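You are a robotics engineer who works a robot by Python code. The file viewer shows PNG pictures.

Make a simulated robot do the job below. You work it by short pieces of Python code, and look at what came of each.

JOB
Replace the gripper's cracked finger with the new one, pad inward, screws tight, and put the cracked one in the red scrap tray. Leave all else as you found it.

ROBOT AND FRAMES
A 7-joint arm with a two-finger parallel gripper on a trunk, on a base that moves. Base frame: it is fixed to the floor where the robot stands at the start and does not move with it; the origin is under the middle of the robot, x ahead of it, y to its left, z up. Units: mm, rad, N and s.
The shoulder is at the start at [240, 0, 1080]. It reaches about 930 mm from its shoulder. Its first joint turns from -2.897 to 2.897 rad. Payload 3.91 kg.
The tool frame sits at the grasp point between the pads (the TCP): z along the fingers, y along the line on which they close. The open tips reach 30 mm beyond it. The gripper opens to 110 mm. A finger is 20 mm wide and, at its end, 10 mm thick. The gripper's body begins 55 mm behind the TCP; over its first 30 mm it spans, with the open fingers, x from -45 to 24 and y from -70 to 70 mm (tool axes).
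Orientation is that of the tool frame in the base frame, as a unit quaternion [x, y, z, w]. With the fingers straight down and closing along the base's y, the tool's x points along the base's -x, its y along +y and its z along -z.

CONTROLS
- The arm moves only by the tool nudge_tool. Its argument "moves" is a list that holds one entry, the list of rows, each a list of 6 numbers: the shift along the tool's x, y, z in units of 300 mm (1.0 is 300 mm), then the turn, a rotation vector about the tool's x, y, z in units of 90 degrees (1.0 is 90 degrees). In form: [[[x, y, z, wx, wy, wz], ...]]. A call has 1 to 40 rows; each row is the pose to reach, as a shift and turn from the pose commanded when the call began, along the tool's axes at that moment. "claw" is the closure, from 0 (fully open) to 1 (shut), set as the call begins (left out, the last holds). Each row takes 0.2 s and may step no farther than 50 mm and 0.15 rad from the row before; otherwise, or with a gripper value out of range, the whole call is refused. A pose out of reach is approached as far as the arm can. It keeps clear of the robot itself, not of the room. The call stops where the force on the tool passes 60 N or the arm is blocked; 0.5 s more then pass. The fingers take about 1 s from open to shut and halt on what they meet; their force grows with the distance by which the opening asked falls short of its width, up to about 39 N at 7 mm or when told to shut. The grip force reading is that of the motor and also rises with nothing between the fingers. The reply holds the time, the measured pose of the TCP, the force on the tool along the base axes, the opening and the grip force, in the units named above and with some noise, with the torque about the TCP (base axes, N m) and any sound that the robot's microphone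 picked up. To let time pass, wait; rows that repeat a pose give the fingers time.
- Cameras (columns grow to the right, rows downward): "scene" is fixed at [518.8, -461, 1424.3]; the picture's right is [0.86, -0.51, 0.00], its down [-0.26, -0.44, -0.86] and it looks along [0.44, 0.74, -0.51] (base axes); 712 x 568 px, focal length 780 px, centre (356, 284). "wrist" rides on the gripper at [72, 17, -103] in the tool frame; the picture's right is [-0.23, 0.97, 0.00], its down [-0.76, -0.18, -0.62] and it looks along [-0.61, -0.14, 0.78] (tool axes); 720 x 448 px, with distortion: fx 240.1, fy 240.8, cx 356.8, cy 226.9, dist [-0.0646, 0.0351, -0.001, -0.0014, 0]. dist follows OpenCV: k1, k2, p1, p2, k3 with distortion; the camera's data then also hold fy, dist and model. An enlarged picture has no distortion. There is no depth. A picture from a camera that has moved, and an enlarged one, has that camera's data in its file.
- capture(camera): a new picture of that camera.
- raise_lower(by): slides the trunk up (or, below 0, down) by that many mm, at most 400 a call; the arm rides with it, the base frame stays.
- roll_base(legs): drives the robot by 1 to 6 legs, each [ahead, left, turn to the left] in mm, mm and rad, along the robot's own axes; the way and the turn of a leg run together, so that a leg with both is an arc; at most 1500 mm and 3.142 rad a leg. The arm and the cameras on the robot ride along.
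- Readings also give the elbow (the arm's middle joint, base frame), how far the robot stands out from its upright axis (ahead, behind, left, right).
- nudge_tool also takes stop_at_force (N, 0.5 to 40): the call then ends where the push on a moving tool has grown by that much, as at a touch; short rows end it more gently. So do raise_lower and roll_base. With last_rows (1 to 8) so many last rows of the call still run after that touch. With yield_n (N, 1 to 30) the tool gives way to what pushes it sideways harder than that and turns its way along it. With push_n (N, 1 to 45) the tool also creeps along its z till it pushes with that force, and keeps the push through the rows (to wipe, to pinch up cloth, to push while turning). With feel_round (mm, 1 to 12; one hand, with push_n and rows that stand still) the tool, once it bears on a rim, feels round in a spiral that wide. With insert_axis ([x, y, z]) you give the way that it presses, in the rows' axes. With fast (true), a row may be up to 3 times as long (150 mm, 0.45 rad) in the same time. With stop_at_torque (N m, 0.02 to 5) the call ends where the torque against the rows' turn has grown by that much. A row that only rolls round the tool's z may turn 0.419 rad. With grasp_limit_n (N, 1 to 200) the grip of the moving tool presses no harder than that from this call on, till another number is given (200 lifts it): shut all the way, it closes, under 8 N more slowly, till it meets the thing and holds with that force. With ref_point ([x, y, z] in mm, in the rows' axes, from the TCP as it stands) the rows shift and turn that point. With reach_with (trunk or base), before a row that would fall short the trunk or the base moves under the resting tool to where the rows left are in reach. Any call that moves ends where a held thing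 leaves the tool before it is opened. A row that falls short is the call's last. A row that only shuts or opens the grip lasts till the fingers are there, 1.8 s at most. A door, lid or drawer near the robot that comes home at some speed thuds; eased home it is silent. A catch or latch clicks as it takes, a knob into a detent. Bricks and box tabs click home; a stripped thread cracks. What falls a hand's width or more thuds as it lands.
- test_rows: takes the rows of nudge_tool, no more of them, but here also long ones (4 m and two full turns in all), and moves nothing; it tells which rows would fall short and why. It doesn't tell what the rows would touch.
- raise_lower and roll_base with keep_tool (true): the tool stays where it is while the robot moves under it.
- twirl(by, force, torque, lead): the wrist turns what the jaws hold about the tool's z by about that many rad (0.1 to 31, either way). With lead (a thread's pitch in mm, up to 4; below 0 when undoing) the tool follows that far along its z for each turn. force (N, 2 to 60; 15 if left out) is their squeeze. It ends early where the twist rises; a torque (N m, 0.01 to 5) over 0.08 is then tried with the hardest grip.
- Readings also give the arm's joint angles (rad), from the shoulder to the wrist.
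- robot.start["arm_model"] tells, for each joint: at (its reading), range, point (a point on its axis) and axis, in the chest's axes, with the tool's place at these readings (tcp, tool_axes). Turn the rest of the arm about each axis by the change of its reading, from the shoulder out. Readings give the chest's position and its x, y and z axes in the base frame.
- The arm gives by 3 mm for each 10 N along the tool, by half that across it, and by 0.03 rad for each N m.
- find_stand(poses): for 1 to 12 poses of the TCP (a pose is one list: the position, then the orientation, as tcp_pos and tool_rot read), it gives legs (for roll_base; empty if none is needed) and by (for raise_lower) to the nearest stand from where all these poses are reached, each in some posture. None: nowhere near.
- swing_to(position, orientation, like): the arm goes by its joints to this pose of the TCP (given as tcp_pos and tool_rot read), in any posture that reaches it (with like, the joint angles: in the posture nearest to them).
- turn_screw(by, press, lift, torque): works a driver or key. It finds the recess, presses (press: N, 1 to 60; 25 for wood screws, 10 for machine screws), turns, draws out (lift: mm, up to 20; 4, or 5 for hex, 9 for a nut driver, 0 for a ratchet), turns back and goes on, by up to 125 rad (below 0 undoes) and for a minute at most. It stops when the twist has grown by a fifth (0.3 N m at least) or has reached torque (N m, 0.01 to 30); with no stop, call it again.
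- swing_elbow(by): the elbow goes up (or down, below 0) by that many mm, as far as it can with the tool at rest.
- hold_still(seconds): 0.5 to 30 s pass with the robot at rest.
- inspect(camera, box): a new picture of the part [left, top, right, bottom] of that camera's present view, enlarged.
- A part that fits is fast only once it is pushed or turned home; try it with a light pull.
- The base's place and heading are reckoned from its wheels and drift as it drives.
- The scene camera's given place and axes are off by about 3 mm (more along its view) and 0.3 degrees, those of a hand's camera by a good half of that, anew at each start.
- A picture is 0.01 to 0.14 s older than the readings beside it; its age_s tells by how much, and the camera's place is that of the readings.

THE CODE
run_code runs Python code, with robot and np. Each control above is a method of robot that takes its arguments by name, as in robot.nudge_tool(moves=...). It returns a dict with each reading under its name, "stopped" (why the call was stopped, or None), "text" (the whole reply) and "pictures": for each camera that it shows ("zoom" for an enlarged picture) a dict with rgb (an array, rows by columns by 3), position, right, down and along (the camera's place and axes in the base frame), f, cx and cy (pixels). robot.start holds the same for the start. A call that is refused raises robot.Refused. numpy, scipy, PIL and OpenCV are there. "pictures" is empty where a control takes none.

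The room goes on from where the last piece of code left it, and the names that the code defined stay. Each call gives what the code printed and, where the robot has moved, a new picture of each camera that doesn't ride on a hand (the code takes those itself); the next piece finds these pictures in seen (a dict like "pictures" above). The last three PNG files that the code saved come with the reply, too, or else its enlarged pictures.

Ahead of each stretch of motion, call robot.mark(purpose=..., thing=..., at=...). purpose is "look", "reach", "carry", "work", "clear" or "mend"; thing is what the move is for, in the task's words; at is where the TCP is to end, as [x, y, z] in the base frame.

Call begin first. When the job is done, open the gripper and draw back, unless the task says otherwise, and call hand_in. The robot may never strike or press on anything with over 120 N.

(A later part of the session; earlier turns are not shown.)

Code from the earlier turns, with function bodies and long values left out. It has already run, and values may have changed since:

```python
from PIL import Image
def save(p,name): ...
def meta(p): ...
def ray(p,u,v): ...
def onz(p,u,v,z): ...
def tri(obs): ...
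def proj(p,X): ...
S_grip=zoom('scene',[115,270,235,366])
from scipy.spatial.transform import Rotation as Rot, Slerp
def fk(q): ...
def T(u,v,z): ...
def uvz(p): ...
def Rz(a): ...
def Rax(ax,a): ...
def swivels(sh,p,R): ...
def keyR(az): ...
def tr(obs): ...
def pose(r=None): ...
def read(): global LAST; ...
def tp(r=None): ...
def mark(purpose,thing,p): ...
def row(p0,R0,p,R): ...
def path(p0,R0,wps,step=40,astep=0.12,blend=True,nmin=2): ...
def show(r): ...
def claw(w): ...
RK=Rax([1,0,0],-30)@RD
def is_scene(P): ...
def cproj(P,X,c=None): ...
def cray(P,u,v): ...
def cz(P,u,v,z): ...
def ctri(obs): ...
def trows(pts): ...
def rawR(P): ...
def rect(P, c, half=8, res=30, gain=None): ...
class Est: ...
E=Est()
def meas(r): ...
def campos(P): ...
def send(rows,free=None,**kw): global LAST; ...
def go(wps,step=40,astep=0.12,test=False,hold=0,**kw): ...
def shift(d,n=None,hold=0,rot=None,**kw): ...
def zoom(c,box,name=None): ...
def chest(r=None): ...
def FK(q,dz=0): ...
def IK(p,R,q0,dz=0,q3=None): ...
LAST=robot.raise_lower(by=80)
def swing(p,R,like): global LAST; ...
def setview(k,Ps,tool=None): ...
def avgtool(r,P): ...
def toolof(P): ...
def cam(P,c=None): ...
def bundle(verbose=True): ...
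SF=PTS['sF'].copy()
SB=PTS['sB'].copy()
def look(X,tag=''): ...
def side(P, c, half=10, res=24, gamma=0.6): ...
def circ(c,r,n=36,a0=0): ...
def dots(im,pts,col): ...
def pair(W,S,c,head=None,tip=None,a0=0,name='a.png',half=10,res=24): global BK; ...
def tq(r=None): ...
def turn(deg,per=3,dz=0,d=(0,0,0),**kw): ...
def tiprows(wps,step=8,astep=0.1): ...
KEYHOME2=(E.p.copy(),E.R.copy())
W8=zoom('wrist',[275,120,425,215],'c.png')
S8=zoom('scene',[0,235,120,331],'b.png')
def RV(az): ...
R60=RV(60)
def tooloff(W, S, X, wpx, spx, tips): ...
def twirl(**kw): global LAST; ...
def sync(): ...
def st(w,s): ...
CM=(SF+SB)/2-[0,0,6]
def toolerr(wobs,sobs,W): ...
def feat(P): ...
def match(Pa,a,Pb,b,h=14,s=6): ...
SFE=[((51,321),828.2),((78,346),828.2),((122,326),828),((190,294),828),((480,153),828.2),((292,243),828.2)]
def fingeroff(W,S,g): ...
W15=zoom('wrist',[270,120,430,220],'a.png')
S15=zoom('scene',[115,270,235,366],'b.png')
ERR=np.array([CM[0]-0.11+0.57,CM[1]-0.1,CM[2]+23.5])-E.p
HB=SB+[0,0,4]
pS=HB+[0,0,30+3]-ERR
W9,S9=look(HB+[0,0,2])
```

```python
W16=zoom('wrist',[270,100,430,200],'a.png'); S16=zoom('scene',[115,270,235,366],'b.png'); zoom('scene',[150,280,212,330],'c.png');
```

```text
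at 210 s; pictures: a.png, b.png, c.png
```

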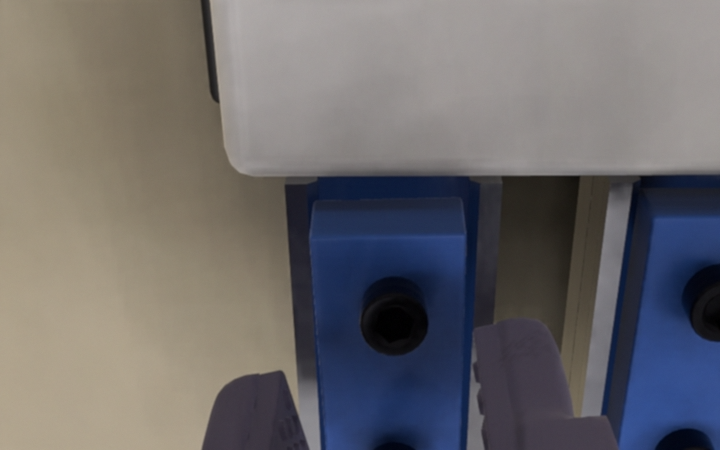

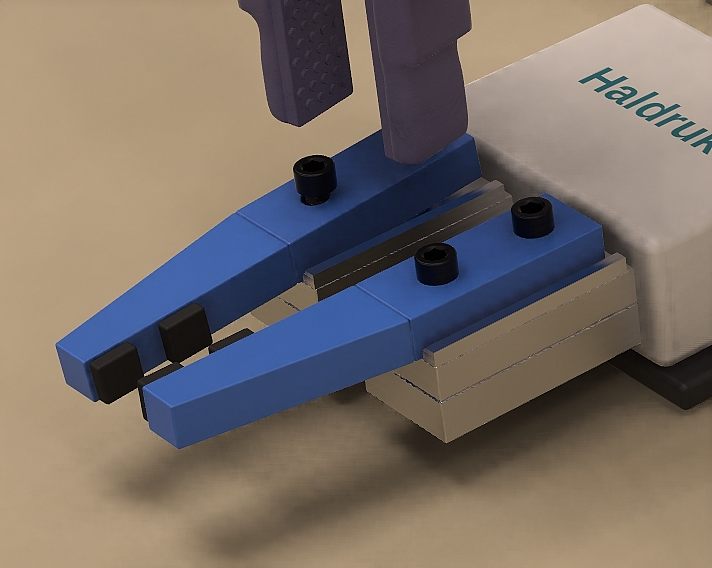

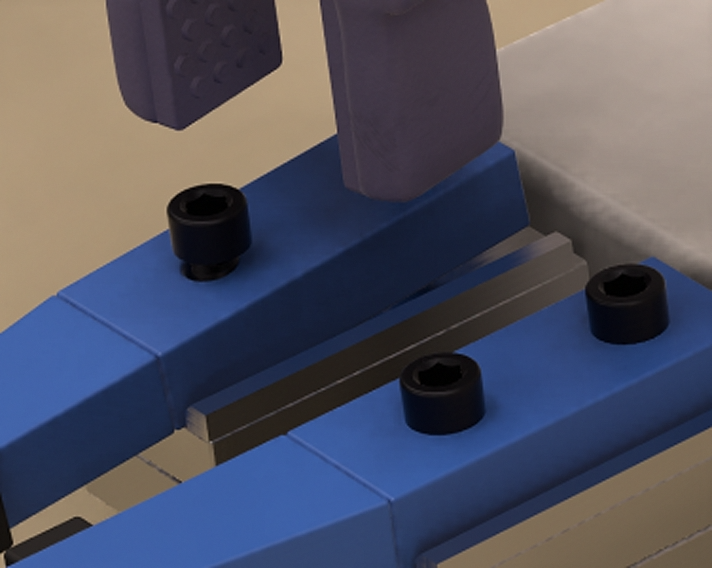

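```python
mark('mend','new finger',SB+[0,0,24])
pS=HB+[0.8,0,30+1.5]
go([(pS,R60)],step=14,astep=0.14,hold=3,claw=claw(16.5))
W9,S9=look(HB+[0,0,2]); pair(W9,S9,HB+[0,0,0],head=HB,half=20,res=12); save(S9,'b.png')
```

```text
t 212.2 tcp [898.83 249.96 867.5 ] z [-0.  0. -1.] x [0.5  0.87 0.  ] F [-0.17 -0.58 -0.3 ] M [-0.02  0.02 -0.04] w 17.1 g 0.1 stop None q [0.661, 1.698, -1.904, 1.843, -1.529, 1.215, 0.101]
    {'mean force': [0.04, 0.34, 0.1], "joints allow a turn about the tool's z of": [3.142, -2.967]}
    innov [ 0.63 -0.2  -2.24] [ 0.19  0.15 -0.06] est [898.89 250.23 868.7 ]
at 212 s; pictures: scene, a.png, b.png
```

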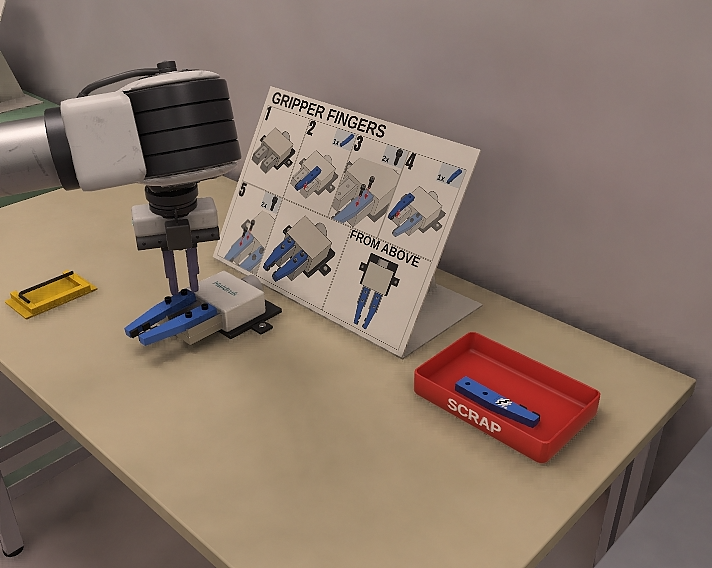

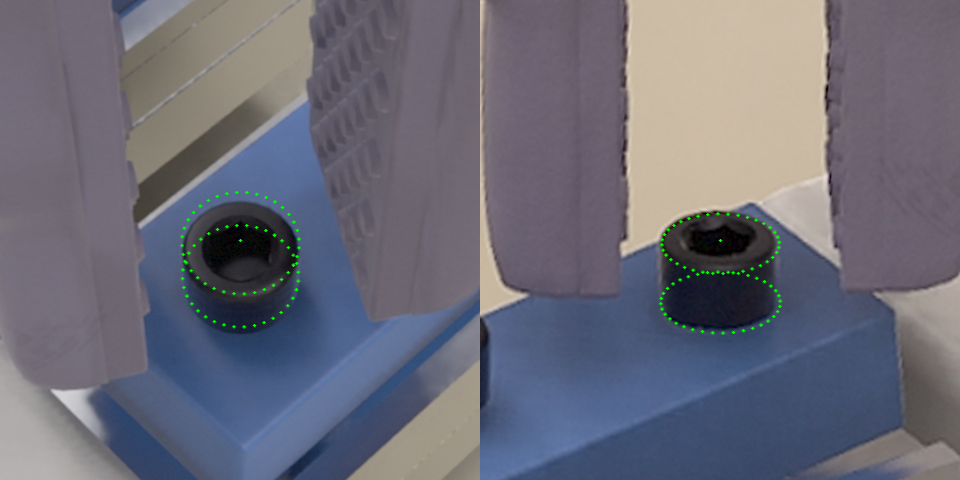

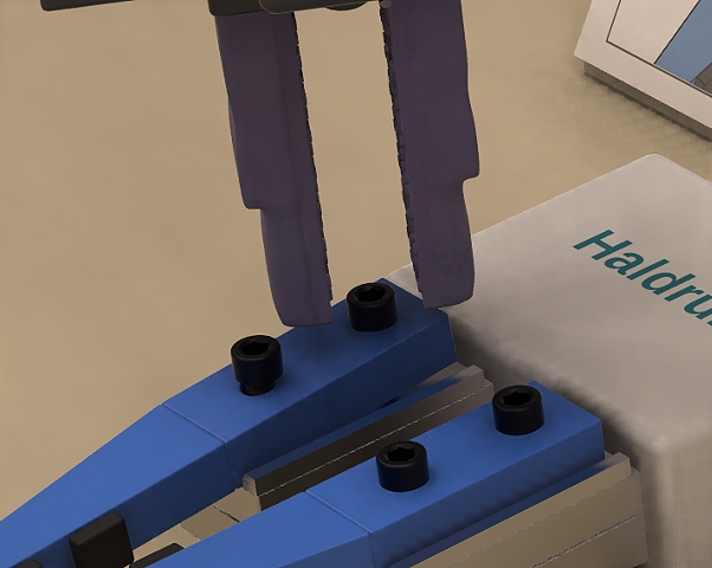

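```python
d=tooloff(W9,S9,HB,(241,249),(239,239),[((-9.5,-9.3,30),(139,295)),((-9.5,9.3,30),(365,290))]); print(d)
dz=d[2]+20.0
zs=[-2,-4.5]+list(np.linspace(dz+4.5,dz-0.4,6))
send([row(E.p,E.R,E.p+[d[0]*.7,d[1]*.7,z],E.R) for z in zs],stop_at_force=4)
W9,S9=look(HB+[0,0,2]); pair(W9,S9,HB+[0,0,-4],head=HB,half=20,res=12); S16=zoom('scene',[115,270,235,366],'b.png')
```

```text
tool error [-0.58 -0.52  0.2 ] res [ 0.14 -0.02  0.12 -0.02  0.01  0.02]
[ -0.54   0.62 -30.58]
t 214.1 tcp [899.39 250.84 858.6 ] z [-0.  0. -1.] x [0.5  0.86 0.  ] F [-0.37 -0.2  -0.9 ] M [ 0.02  0.01 -0.01] w 17.1 g 0.1 stop None q [0.654, 1.684, -1.92, 1.836, -1.545, 1.204, 0.106]
    {"joints allow a turn about the tool's z of": [3.142, -2.967]}
    innov [0.59 0.37 0.06] [ 0.13  0.12 -0.1 ] est [898.71 250.78 857.75]
at 214 s; pictures: scene, a.png, b.png
```

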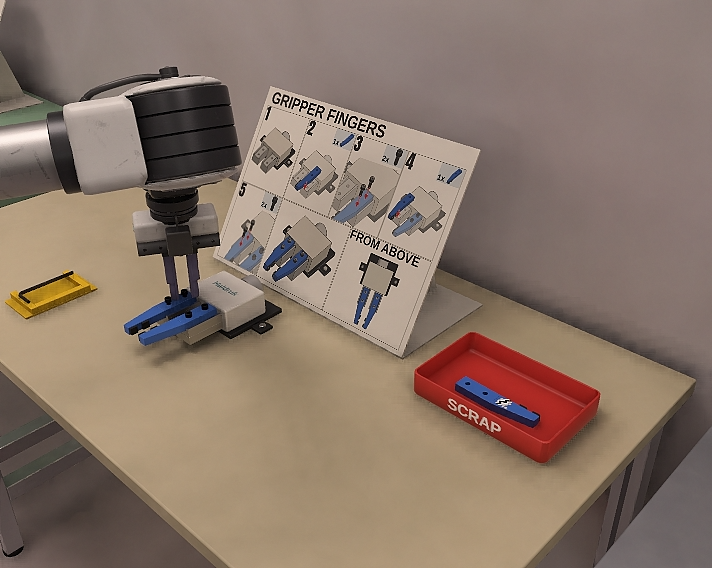

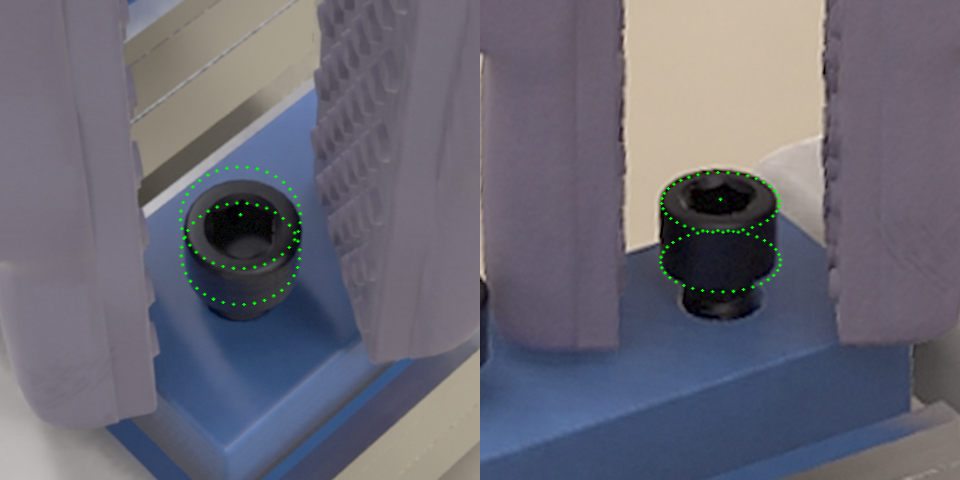

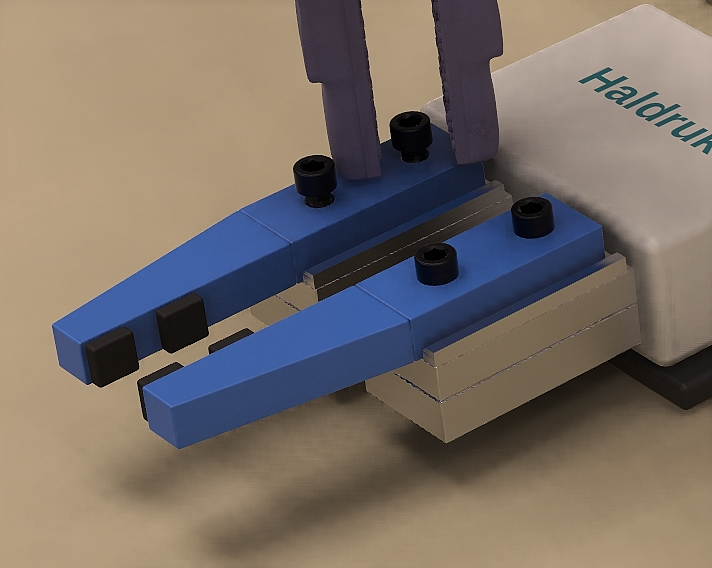

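```python
d=tooloff(W9,S9,HB,(243,231),(239,197),[((-9.5,-9.3,30),(137,350)),((-9.5,9.3,30),(361,344))]); print(d)
mark('work','rear screw',SB+[0,0,25])
shift([d[0]*.8,d[1]*.8,d[2]+25.2],n=2,hold=2)
W9,S9=look(HB+[0,0,2]); pair(W9,S9,HB+[0,0,-4],head=HB,half=20,res=12); S16=zoom('scene',[115,270,235,366],'b.png')
def seat(S):
    j=np.mean([match(S_grip,a,S,a)[0]-a for a in [(435,254),(532,207),(173,412)]],0)
    print('finger vs original, px (4.2 px/mm):',[np.round(match(S_grip,a,S,a,10)[0]-a-j,1).tolist() for a,z in SFE])
seat(S16)
```

```text
tool error [-0.33 -0.56  1.57] res [ 0.1  -0.02  0.04 -0.06  0.06  0.06]
[ -0.6    0.11 -21.  ]
t 214.9 tcp [899.67 251.8  862.1 ] z [-0.  0. -1.] x [0.5  0.87 0.  ] F [ 0.41 -0.02 -0.3 ] M [-0.   -0.01 -0.01] w 17.1 g 0.0 stop None q [0.656, 1.689, -1.913, 1.84, -1.539, 1.208, 0.108]
    {'mean force': [0.44, -0.68, -0.01], "joints allow a turn about the tool's z of": [3.142, -2.967]}
    innov [ 0.25  0.86 -0.34] [0.08 0.04 0.03] est [898.29 251.08 861.87]
finger vs original, px (4.2 px/mm): [[1.4, 0.3], [1.4, 0.2], [1.4, 0.1], [1.1, -0.1], [0.8, -0.1], [1.1, -0.1]]
at 215 s; pictures: scene, a.png, b.png
```

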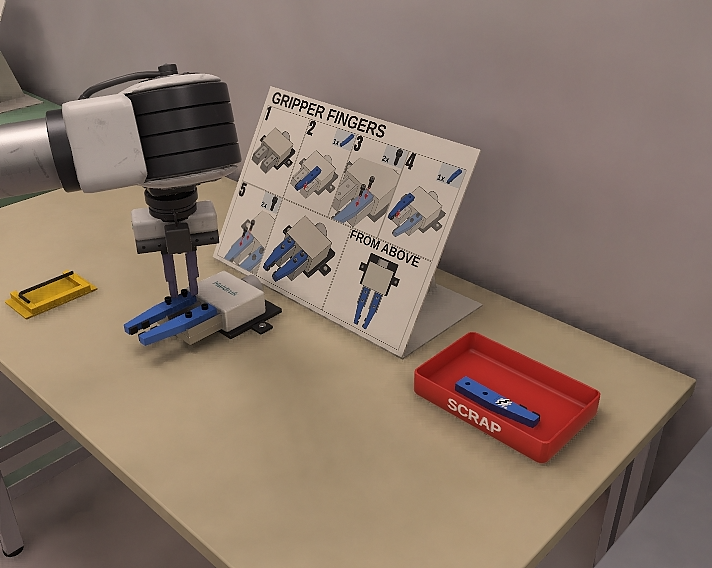

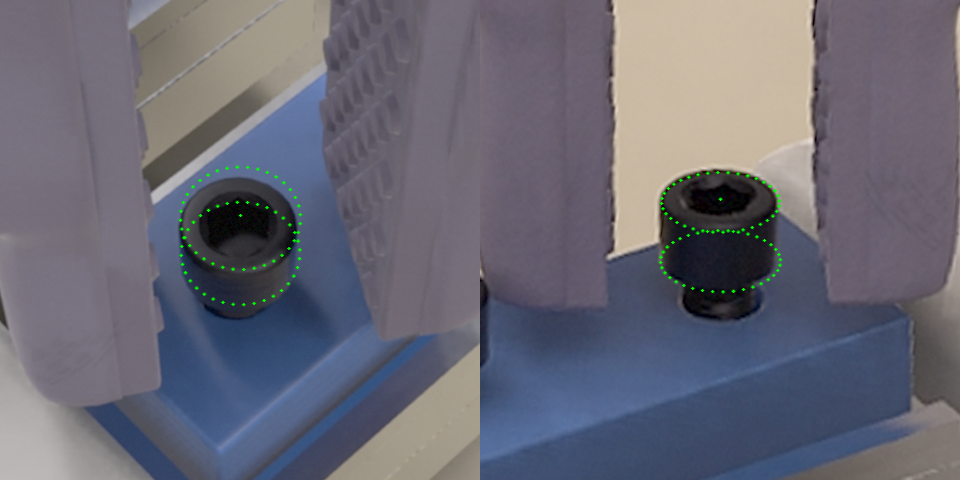

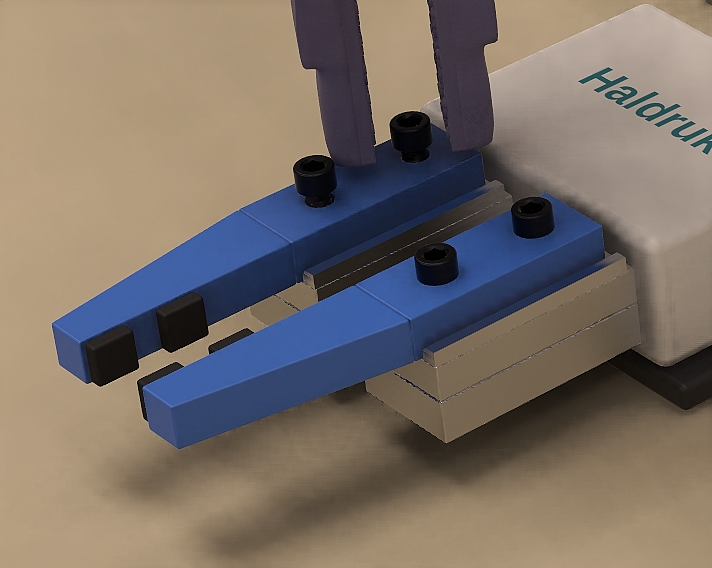

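```python
twirl(by=18.8,lead=1.0,force=20); sync()
H=SB+[0,0,1]
W9,S9=look(H+[0,0,2]); pair(W9,S9,H+[0,0,-2],head=H,half=20,res=12); S16=zoom('scene',[115,270,235,366],'b.png'); seat(S16)
```

```text
t 259.2 tcp [898.64 250.74 860.  ] z [-0. -0. -1.] x [ 0.48  0.88 -0.  ] F [ 0.34 -0.62  0.6 ] M [0.01 0.02 0.01] w 16.6 g 0.1 stop None q [0.635, 1.735, -1.957, 1.838, -1.504, 1.161, 0.08]
    {'mean force': [0.14, -0.32, 0.34], 'fingers rolled': 18.797, 'strokes': 8}
t: 259.2 | []
   moved [ 0.37 -0.5  -2.08] [-0.23  0.04  1.44]
finger vs original, px (4.2 px/mm): [[1.4, 0.3], [1.4, 0.2], [1.4, 0.1], [1.1, -0.0], [-5.7, -1.0], [1.2, -0.0]]
at 259 s; pictures: scene, a.png, b.png
```

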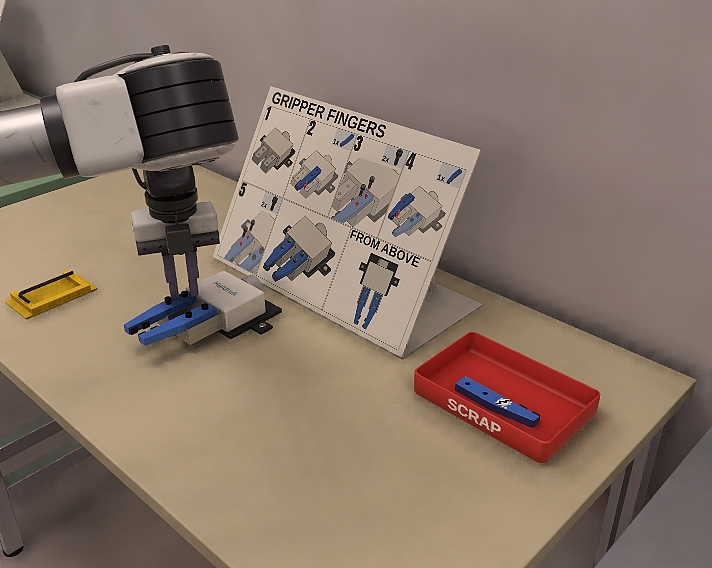

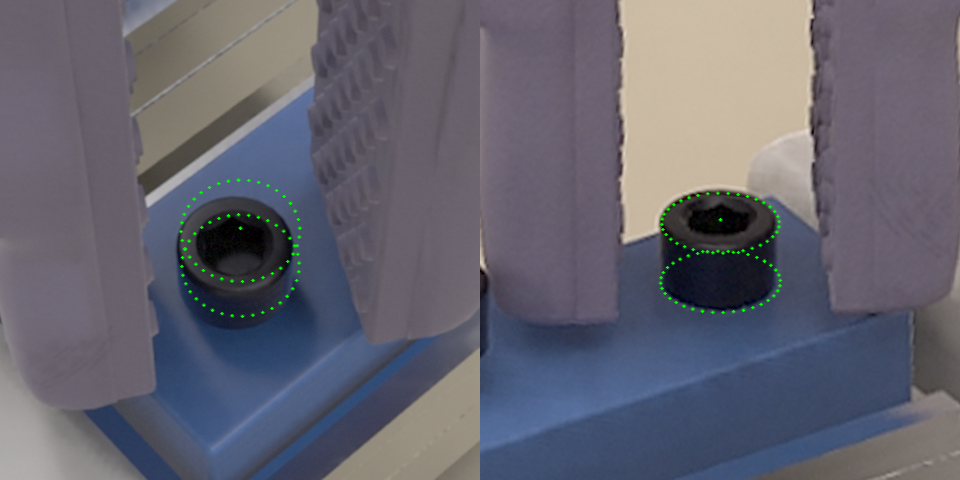

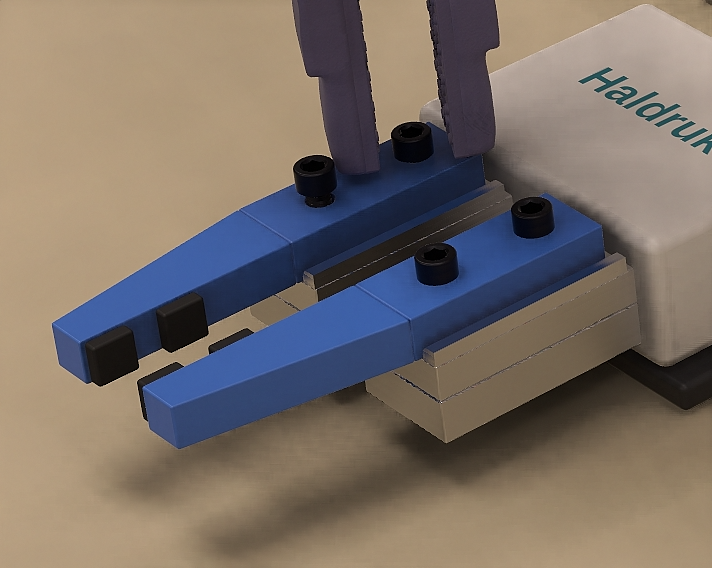

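```python
twirl(by=10,lead=0.9,force=20); sync()
H=SB
W9,S9=look(H+[0,0,2]); pair(W9,S9,H+[0,0,-2],head=H,half=20,res=12); S16=zoom('scene',[115,270,235,366],'b.png'); seat(S16)
```

```text
t 286.1 tcp [898.88 250.15 861.5 ] z [-0. -0. -1.] x [ 0.32  0.95 -0.  ] F [-0.05 -1.24  1.2 ] M [-0.03 -0.01 -0.01] w 15.6 g 0.0 stop it turns too hard, or the strokes slip, at about 0.26 N m q [0.635, 1.74, -1.962, 1.841, -1.503, 1.155, -0.091]
    {'mean force': [-0.12, 0.05, 0.15], 'fingers rolled': 6.929, 'strokes': 6}
t: 286.1 | []
   moved [-0.02 -0.    0.89] [-0.06 -0.07  9.81]
finger vs original, px (4.2 px/mm): [[1.2, -0.2], [1.3, -0.2], [0.9, -0.3], [0.8, -0.2], [0.4, -5.0], [1.2, -0.1]]
at 286 s; pictures: scene, a.png, b.png
```

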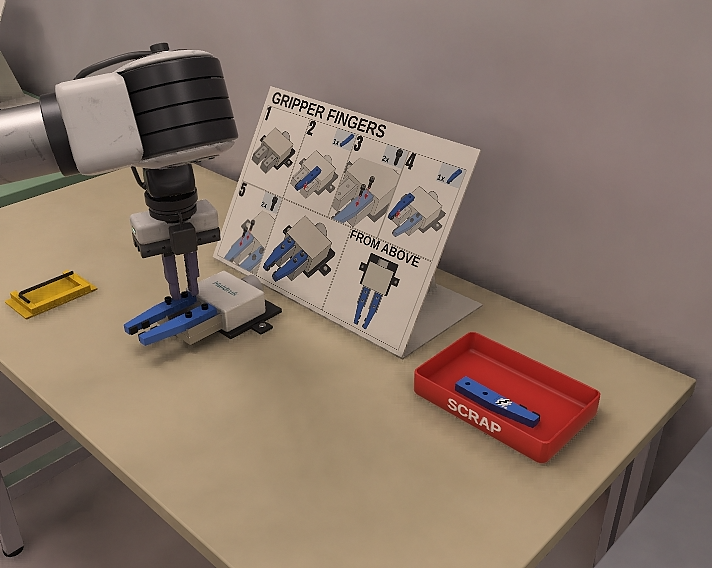

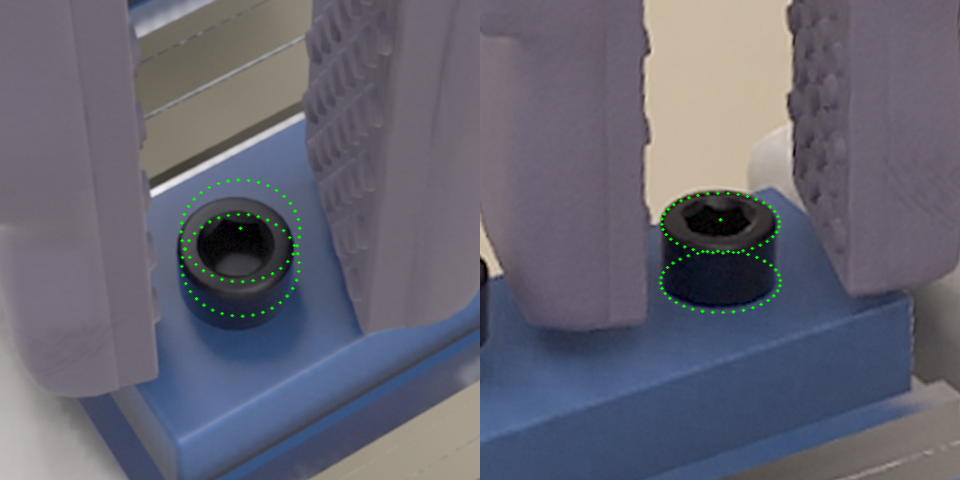

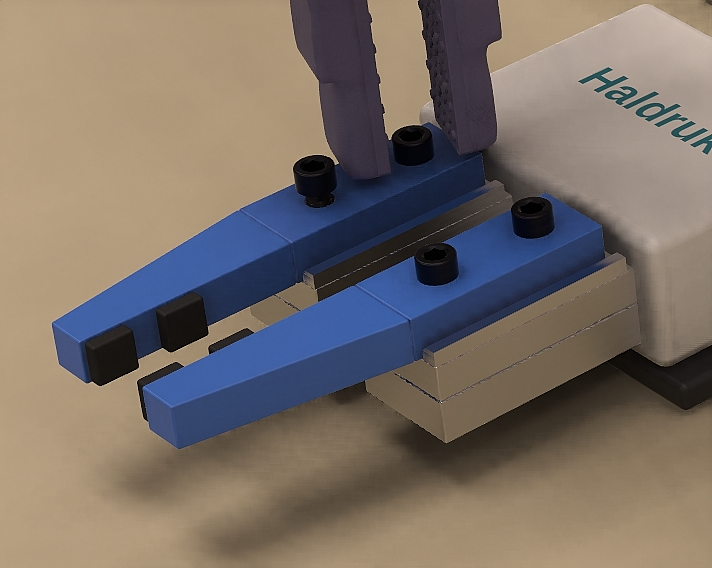

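```python
d=tooloff(W9,S9,SB,(236,247),(239,217),[((-9.5,-8.6,30),(166,324)),((-9.5,8.6,30),(372,295))]); print(d)
HF=SF+[0,0,4]; tg=E.p+d+(HF-SB)+[0,0,25.0]
mark('reach','front screw',HF+[0,0,25])
go([(E.p+[0,0,14],E.R),(np.r_[tg[:2],E.p[2]+14],R60),(tg,R60)],step=8,hold=3)
W9,S9=look(HF+[0,0,2]); pair(W9,S9,HF+[0,0,-2],head=HF,half=20,res=12)
```

```text
tool error [-1.07 -1.03  0.7 ] res [ 0.03 -0.    0.17 -0.17 -0.14  0.17]
[  0.2    0.78 -27.05]
t 288.6 tcp [872.27 253.2  862.1 ] z [ 0. -0. -1.] x [ 0.5   0.87 -0.  ] F [ 0.26 -0.18 -0.7 ] M [-0.   -0.01  0.01] w 15.6 g 0.1 stop None q [0.658, 1.766, -1.967, 1.939, -1.524, 1.136, 0.175]
    {'mean force': [0.26, -0.11, 0.0], "joints allow a turn about the tool's z of": [2.967, -3.142]}
    innov [ 0.95  1.59 -0.18] [-0.2  -0.12  0.3 ] est [871.47 252.35 862.41]
at 289 s; pictures: scene, a.png
```

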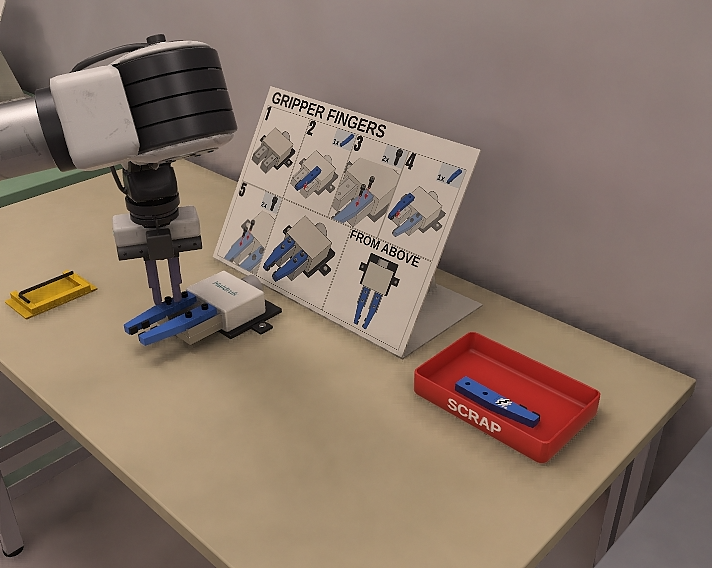

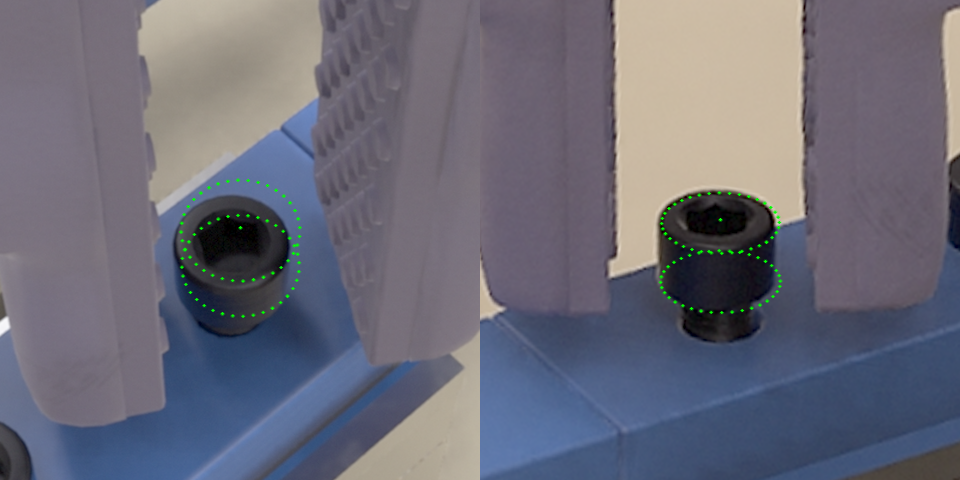

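```python
d=tooloff(W9,S9,HF,(231,246),(237,217),[((-9.5,-8.6,30),(129,314)),((-9.5,8.6,30),(337,309))]); print(d)
mark('work','front screw',SF+[0,0,25])
shift([d[0]*.8,d[1]*.8,(d[2]+25.2)*.8],n=1,hold=1)
twirl(by=29,lead=1.0,force=20); sync()
H=SF
W9,S9=look(H+[0,0,2]); pair(W9,S9,H+[0,0,-2],head=H,half=20,res=12); S16=zoom('scene',[115,270,235,366],'b.png'); seat(S16)
Wb,_=look(SB)
Image.fromarray(np.hstack([rect(W9,SF,gain=4),rect(Wb,SB,gain=4)])).save('c.png')
```

```text
tool error [-1.23 -0.18  1.39] res [ 0.04 -0.01  0.03 -0.1   0.    0.09]
[ -0.32  -1.65 -25.61]
t 289.1 tcp [872.16 251.36 862.  ] z [ 0. -0. -1.] x [ 0.5   0.87 -0.  ] F [-0.08 -0.29  0.3 ] M [ 0.03 -0.01 -0.04] w 15.6 g 0.1 stop None q [0.661, 1.766, -1.969, 1.941, -1.524, 1.136, 0.173]
    {"joints allow a turn about the tool's z of": [2.967, -3.142]}
    innov [ 0.28  0.26 -0.16] [-0.07 -0.01  0.13] est [871.31 251.12 862.04]
t 354.5 tcp [869.6  251.89 860.1 ] z [ 0. -0. -1.] x [-0.8  0.6 -0. ] F [-0.25 -0.86 -0.1 ] M [-0.01 -0.01  0.01] w 15.9 g 0.0 stop it turns too hard, or the strokes slip, at about 0.24 N m q [0.661, 1.763, -1.97, 1.944, -1.536, 1.133, -1.269]
    {'mean force': [-0.15, -0.22, 0.0], 'fingers rolled': 25.499, 'strokes': 12}
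t: 354.5 | []
   moved [-1.47  0.25 -2.01] [-0.28  0.07 83.09]
finger vs original, px (4.2 px/mm): [[1.1, -0.1], [1.2, -0.2], [0.8, -0.3], [0.7, -0.2], [1.5, 0.1], [1.7, -1.3]]
at 355 s; pictures: scene, a.png, b.png, c.png
```

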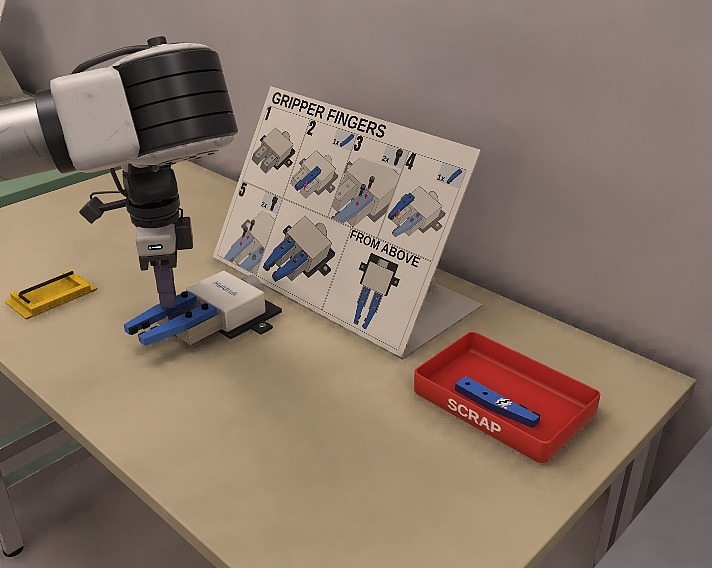

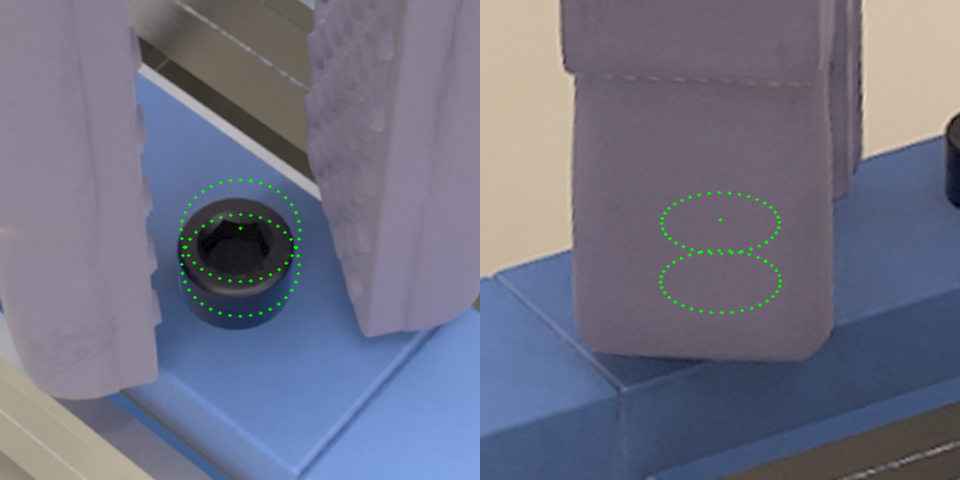

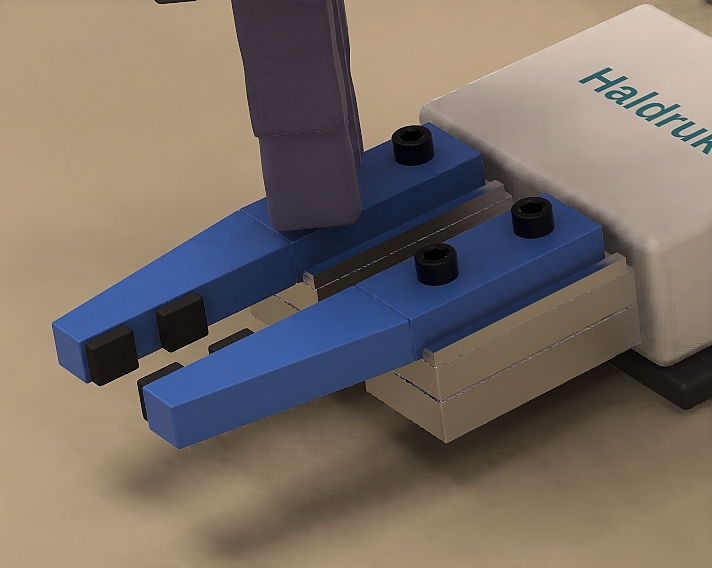

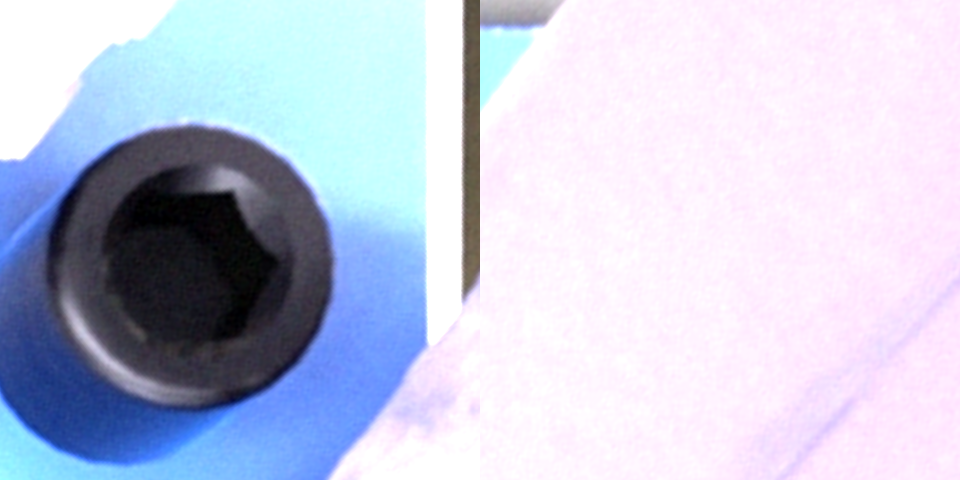

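```python
WF_sock=W9
hp,hR=KEYHOME2
Rm=Slerp([0,1],Rot.from_matrix([E.R,RK]))(0.55).as_matrix()
wps=[(E.p+[0,0,25],E.R),(np.array([848,410,893]),Rm),(hp-RK[:,2]*45,RK),(hp-RK[:,2]*12,RK)]
mark('reach','hex key',hp)
go(wps,claw=claw(14),hold=3)
W17=zoom('wrist',[275,120,425,215],'c.png'); W17a=zoom('wrist',[240,5,390,100]); S17=zoom('scene',[0,235,120,331],'b.png')
Ss=zoom('scene',[150,275,212,325])
Image.fromarray(np.hstack([rect(Ss,SF,gain=5),rect(Ss,SB,gain=5)])).save('a.png')
```

```text
t 357.4 tcp [827.57 505.8  828.1 ] z [-0.   -0.5  -0.86] x [-1.  0.  0.] F [ 0.32  0.01 -0.3 ] M [-0.02 -0.02  0.01] w 12.9 g 0.1 stop None q [-0.302, 1.597, -2.061, 1.229, -1.415, 1.646, -1.66]
    {'mean force': [0.51, -0.19, -0.02], "joints allow a turn about the tool's z of": [4.712, -1.222]}
    innov [ 1.32 -0.5  -0.89] [-0.18  0.02 -0.09] est [826.9  505.54 828.19]
at 357 s; pictures: scene, c.png, b.png, a.png
```

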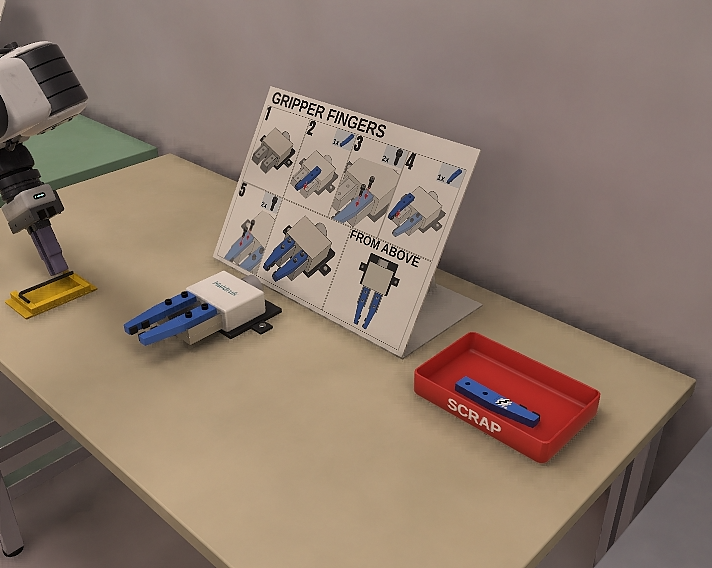

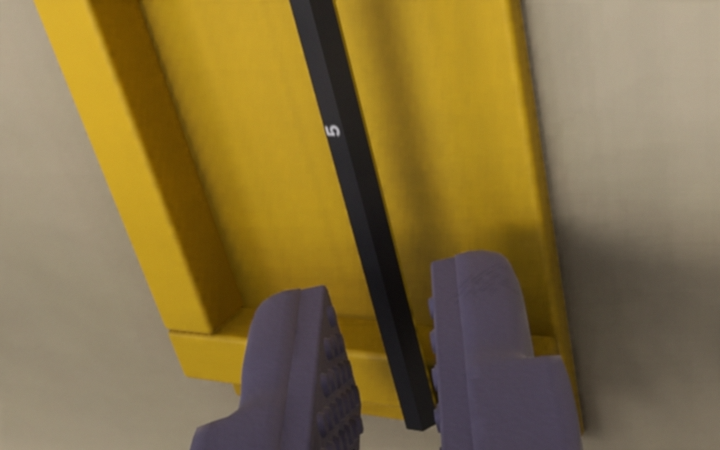

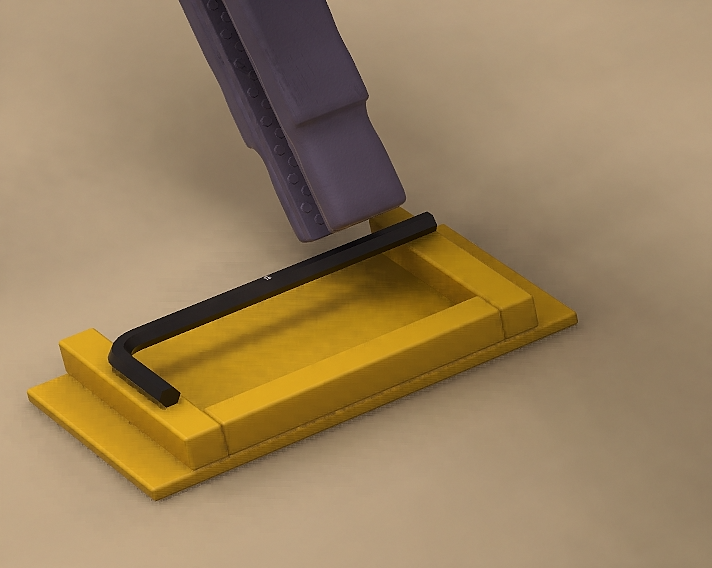

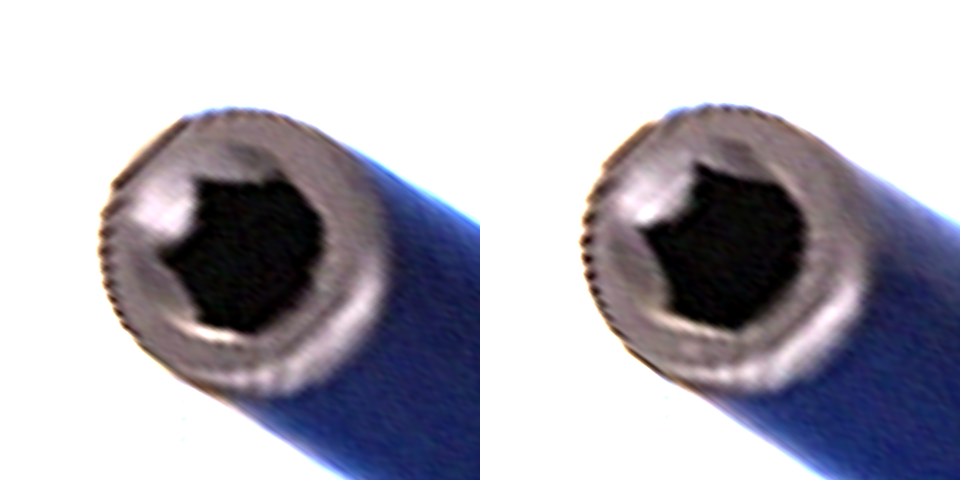

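```python
Xf=cz(W8,337,183,799); Xi=cz(W8,207,381,793.7); t=np.array([9.5,-7.3,30]); j=np.array([342,275])-cproj(S8,hp+hR@t)[0]
e=toolerr([(W17,Xf,(332,131)),(W17,Xi,(212,333))],[(S17,t,np.array([331,232])-j)],W17); d=hp-(E.p+e); print(d,RK.T@d)
send([row(E.p,E.R,E.p+d*k,E.R) for k in (0.3,0.65,0.9,1.0)],stop_at_force=3)
send(trows([(0,0,0)]),claw=1.0); KEYHOME3=(E.p.copy(),E.R.copy())
W18=zoom('wrist',[275,120,425,215],'c.png'); W18a=zoom('wrist',[240,5,390,100],'a.png')
```

```text
tool error [ 1.54  0.39 -0.09] res [ 0.16 -0.06 -0.2   0.02 -0.06  0.03]
[-2.2  -6.14 -9.86] [ 2.2  -0.39 11.61]
t 358.6 tcp [825.   498.01 817.9 ] z [-0.   -0.5  -0.86] x [-1.  0.  0.] F [-0.04  0.95 -0.4 ] M [ 0.02 -0.03 -0.02] w 12.9 g 0.1 stop None q [-0.288, 1.588, -2.07, 1.257, -1.426, 1.628, -1.644]
    {"joints allow a turn about the tool's z of": [4.712, -1.222]}
    innov [ 0.19 -1.31 -1.04] [-0.11  0.07 -0.08] est [824.76 498.96 817.99]
t 359.4 tcp [825.07 497.88 817.9 ] z [-0.   -0.5  -0.86] x [-1.  0.  0.] F [0.18 0.26 0.  ] M [ 0.03 -0.03  0.  ] w 3.8 g 39.3 stop None q [-0.286, 1.588, -2.07, 1.257, -1.426, 1.628, -1.644]
    {'mean force': [0.49, 0.28, 0.12], "joints allow a turn about the tool's z of": [4.712, -1.222]}
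    innov [ 0.21 -0.95 -0.74] [-0.07  0.04 -0.06] est [824.82 498.73 817.8 ]
at 359 s; pictures: scene, c.png, a.png
```

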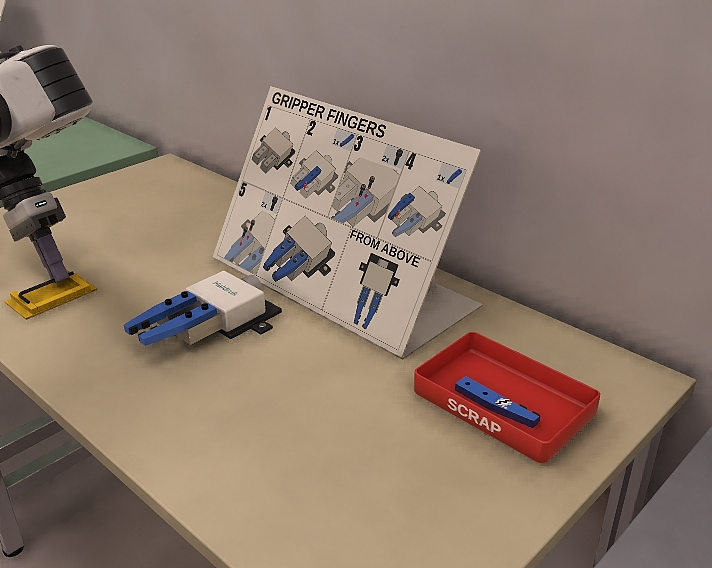

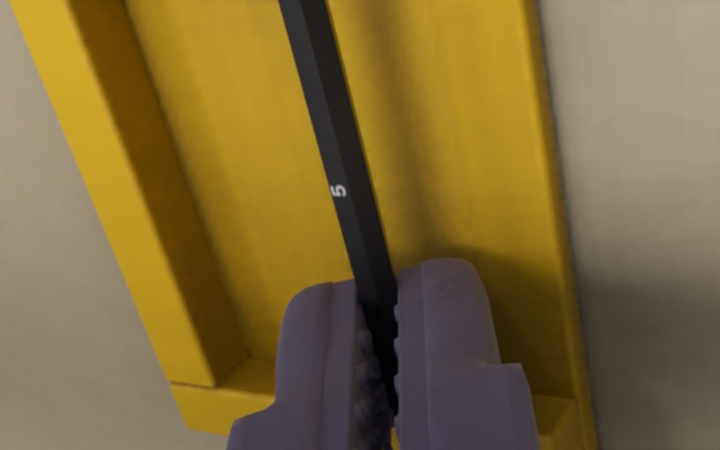

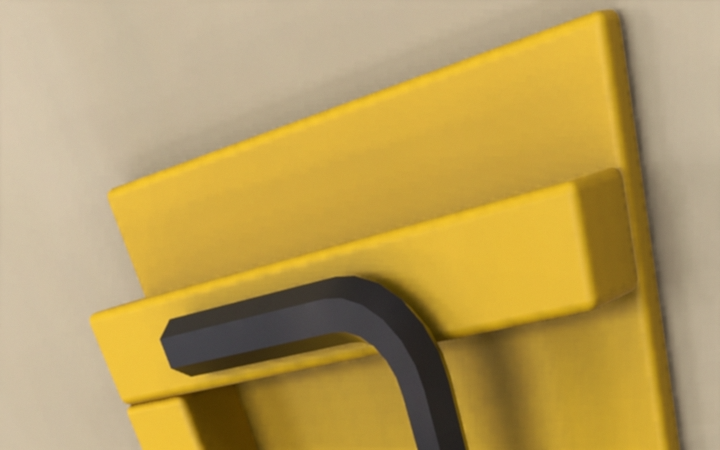

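```python
TIP=np.array([69.3,-28.4,41.2])
RF=keyR(-58); tgt=SF+[0.4,0.8,30]-RF@TIP
mark('carry','hex key',SF+[0,0,2]-RF@TIP)
go([(E.p+[0,0,78],E.R)],step=35)
qn=np.array(LAST['joint angles']); qg,e=IK(tgt,RF,np.array([0,1.95,-2.43,2.1,-1.8,1.75,1.5]),0,-2.45); print(qg,e)
tp_=np.array([FK(qn+(qg-qn)*s)[0]+FK(qn+(qg-qn)*s)[1]@TIP for s in np.linspace(0,1,11)]); print(tp_)
assert tp_[:,2].min()>805 and tp_[tp_[:,1]<300,2].min()>840
swing(tgt,RF,qg)
go([(SF+[0.4,0.8,2.2]-RF@TIP,RF)],step=15,hold=3)
W6,S6=look(SF+[0,0,8]); pair(W6,S6,SF+[0,0,2],head=SF,tip=SF+[0,0,2.2],a0=32); save(W6,'b.png')
```

```text
t 360.6 tcp [826.24 498.69 897.  ] z [-0.   -0.5  -0.87] x [-1.  0.  0.] F [ 0.44  0.81 -0.9 ] M [0.   0.01 0.02] w 4.1 g 38.7 stop None q [-0.241, 1.71, -1.997, 1.34, -1.358, 1.719, -1.639]
    {"joints allow a turn about the tool's z of": [4.712, -1.396]}
    innov [ 0.65 -0.12  0.77] [0.05 0.04 0.02] est [824.95 498.7  895.96]
[-0.04  2.07 -2.45  2.19 -1.7   1.64  1.49] 2.809148073022999e-07
[[757.45 452.86 875.59]
 [756.16 445.45 861.45]
 [760.67 436.03 846.14]
 [770.61 423.94 831.8 ]
 [785.   408.78 820.39]
 [802.35 390.33 813.49]
 [820.87 368.58 812.16]
 [838.64 343.61 816.89]
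 [853.84 315.59 827.59]
 [864.83 284.74 843.68]
 [870.32 251.32 864.2 ]]
t 364.8 tcp [799.93 232.14 909.6 ] z [ 0.46 -0.73 -0.5 ] x [ 0.85  0.53 -0.  ] F [ 0.66 -0.61  0.1 ] M [ 0.    0.04 -0.01] w 4.1 g 39.1 stop None q [-0.028, 2.061, -2.438, 2.192, -1.707, 1.651, 1.487]
   innov [-0.03 -1.2  -0.49] [-0.21  0.05  0.3 ] [-677.0, 5.0]
t 366.2 tcp [797.43 233.6  880.8 ] z [ 0.46 -0.73 -0.5 ] x [ 0.84  0.54 -0.  ] F [-1.04  1.45 -0.3 ] M [0.03 0.02 0.02] w 4.1 g 39.4 stop None q [0.033, 1.916, -2.388, 2.154, -1.806, 1.754, 1.501]
    {'mean force': [-0.27, 0.39, -0.38], "joints allow a turn about the tool's z of": [1.571, -4.538]}
    innov [-2.24  0.95 -1.28] [-0.2   0.16  0.38] est [799.73 233.   881.34]
at 366 s; pictures: scene, a.png, b.png
```

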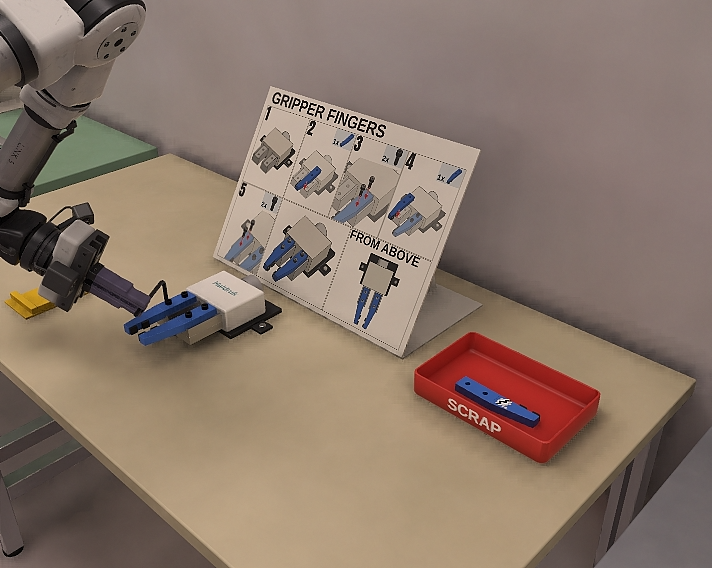

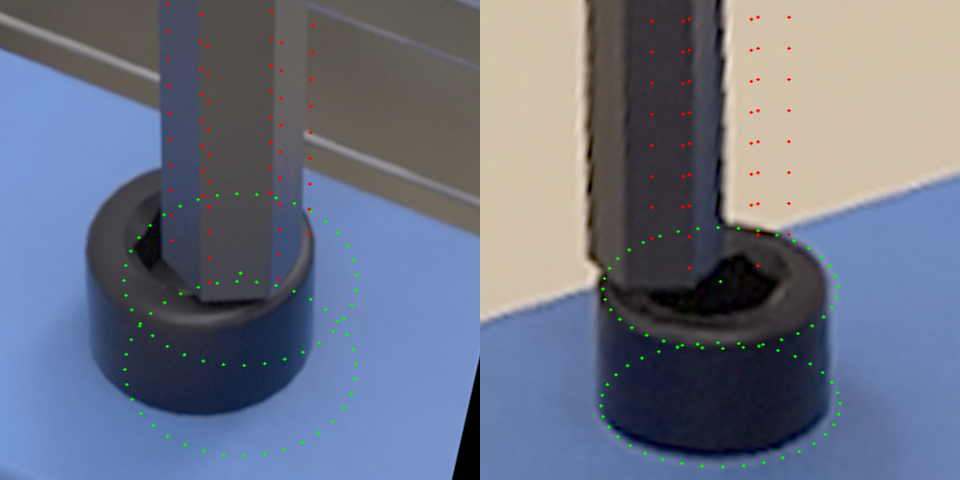

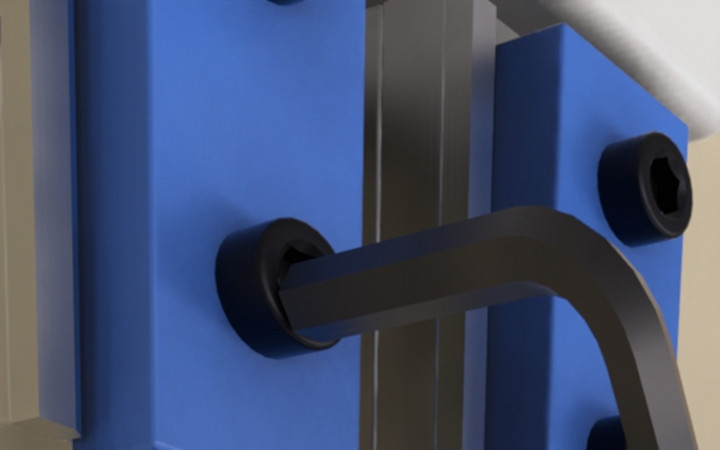

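```python
def reloff(W,S,c,dw,ds,res=24):
    A=[];b=[]
    for P,dd in ((W,dw),(S,ds)):
        o,_=cam(P); d=(c-o)/np.linalg.norm(c-o); r=np.cross(d,[0,0,1]); r/=np.linalg.norm(r); dn=np.cross(d,r)
        A+=[r,dn*.5]; b+=[dd[0]/res,dd[1]/res*.5]
    A=np.array(A); x=np.linalg.lstsq(A,np.array(b),rcond=None)[0]; print('tip minus socket',x,'res',A@x-b); return x
x=reloff(W6,S6,SF,(233-201,257-240),(177-233,262-278))
shift([-x[0]*.85,-x[1]*.85,0],n=1,hold=3)
W6,S6=look(SF+[0,0,8]); pair(W6,S6,SF+[0,0,2])
```

```text
tip minus socket [-2.08  1.04  0.94] res [ 0.01  0.03  0.01 -0.02]
t 367.1 tcp [799.63 232.54 880.3 ] z [ 0.46 -0.73 -0.5 ] x [ 0.84  0.54 -0.  ] F [0.2  0.67 0.7 ] M [-0.02 -0.01  0.  ] w 4.1 g 38.9 stop None q [0.037, 1.918, -2.389, 2.15, -1.808, 1.751, 1.494]
    {'mean force': [-0.23, 0.39, -0.23], "joints allow a turn about the tool's z of": [1.571, -4.538]}
    innov [-1.24  0.55 -1.18] [-0.15  0.16  0.31] est [801.29 232.21 881.14]
at 367 s; pictures: scene, a.png
```

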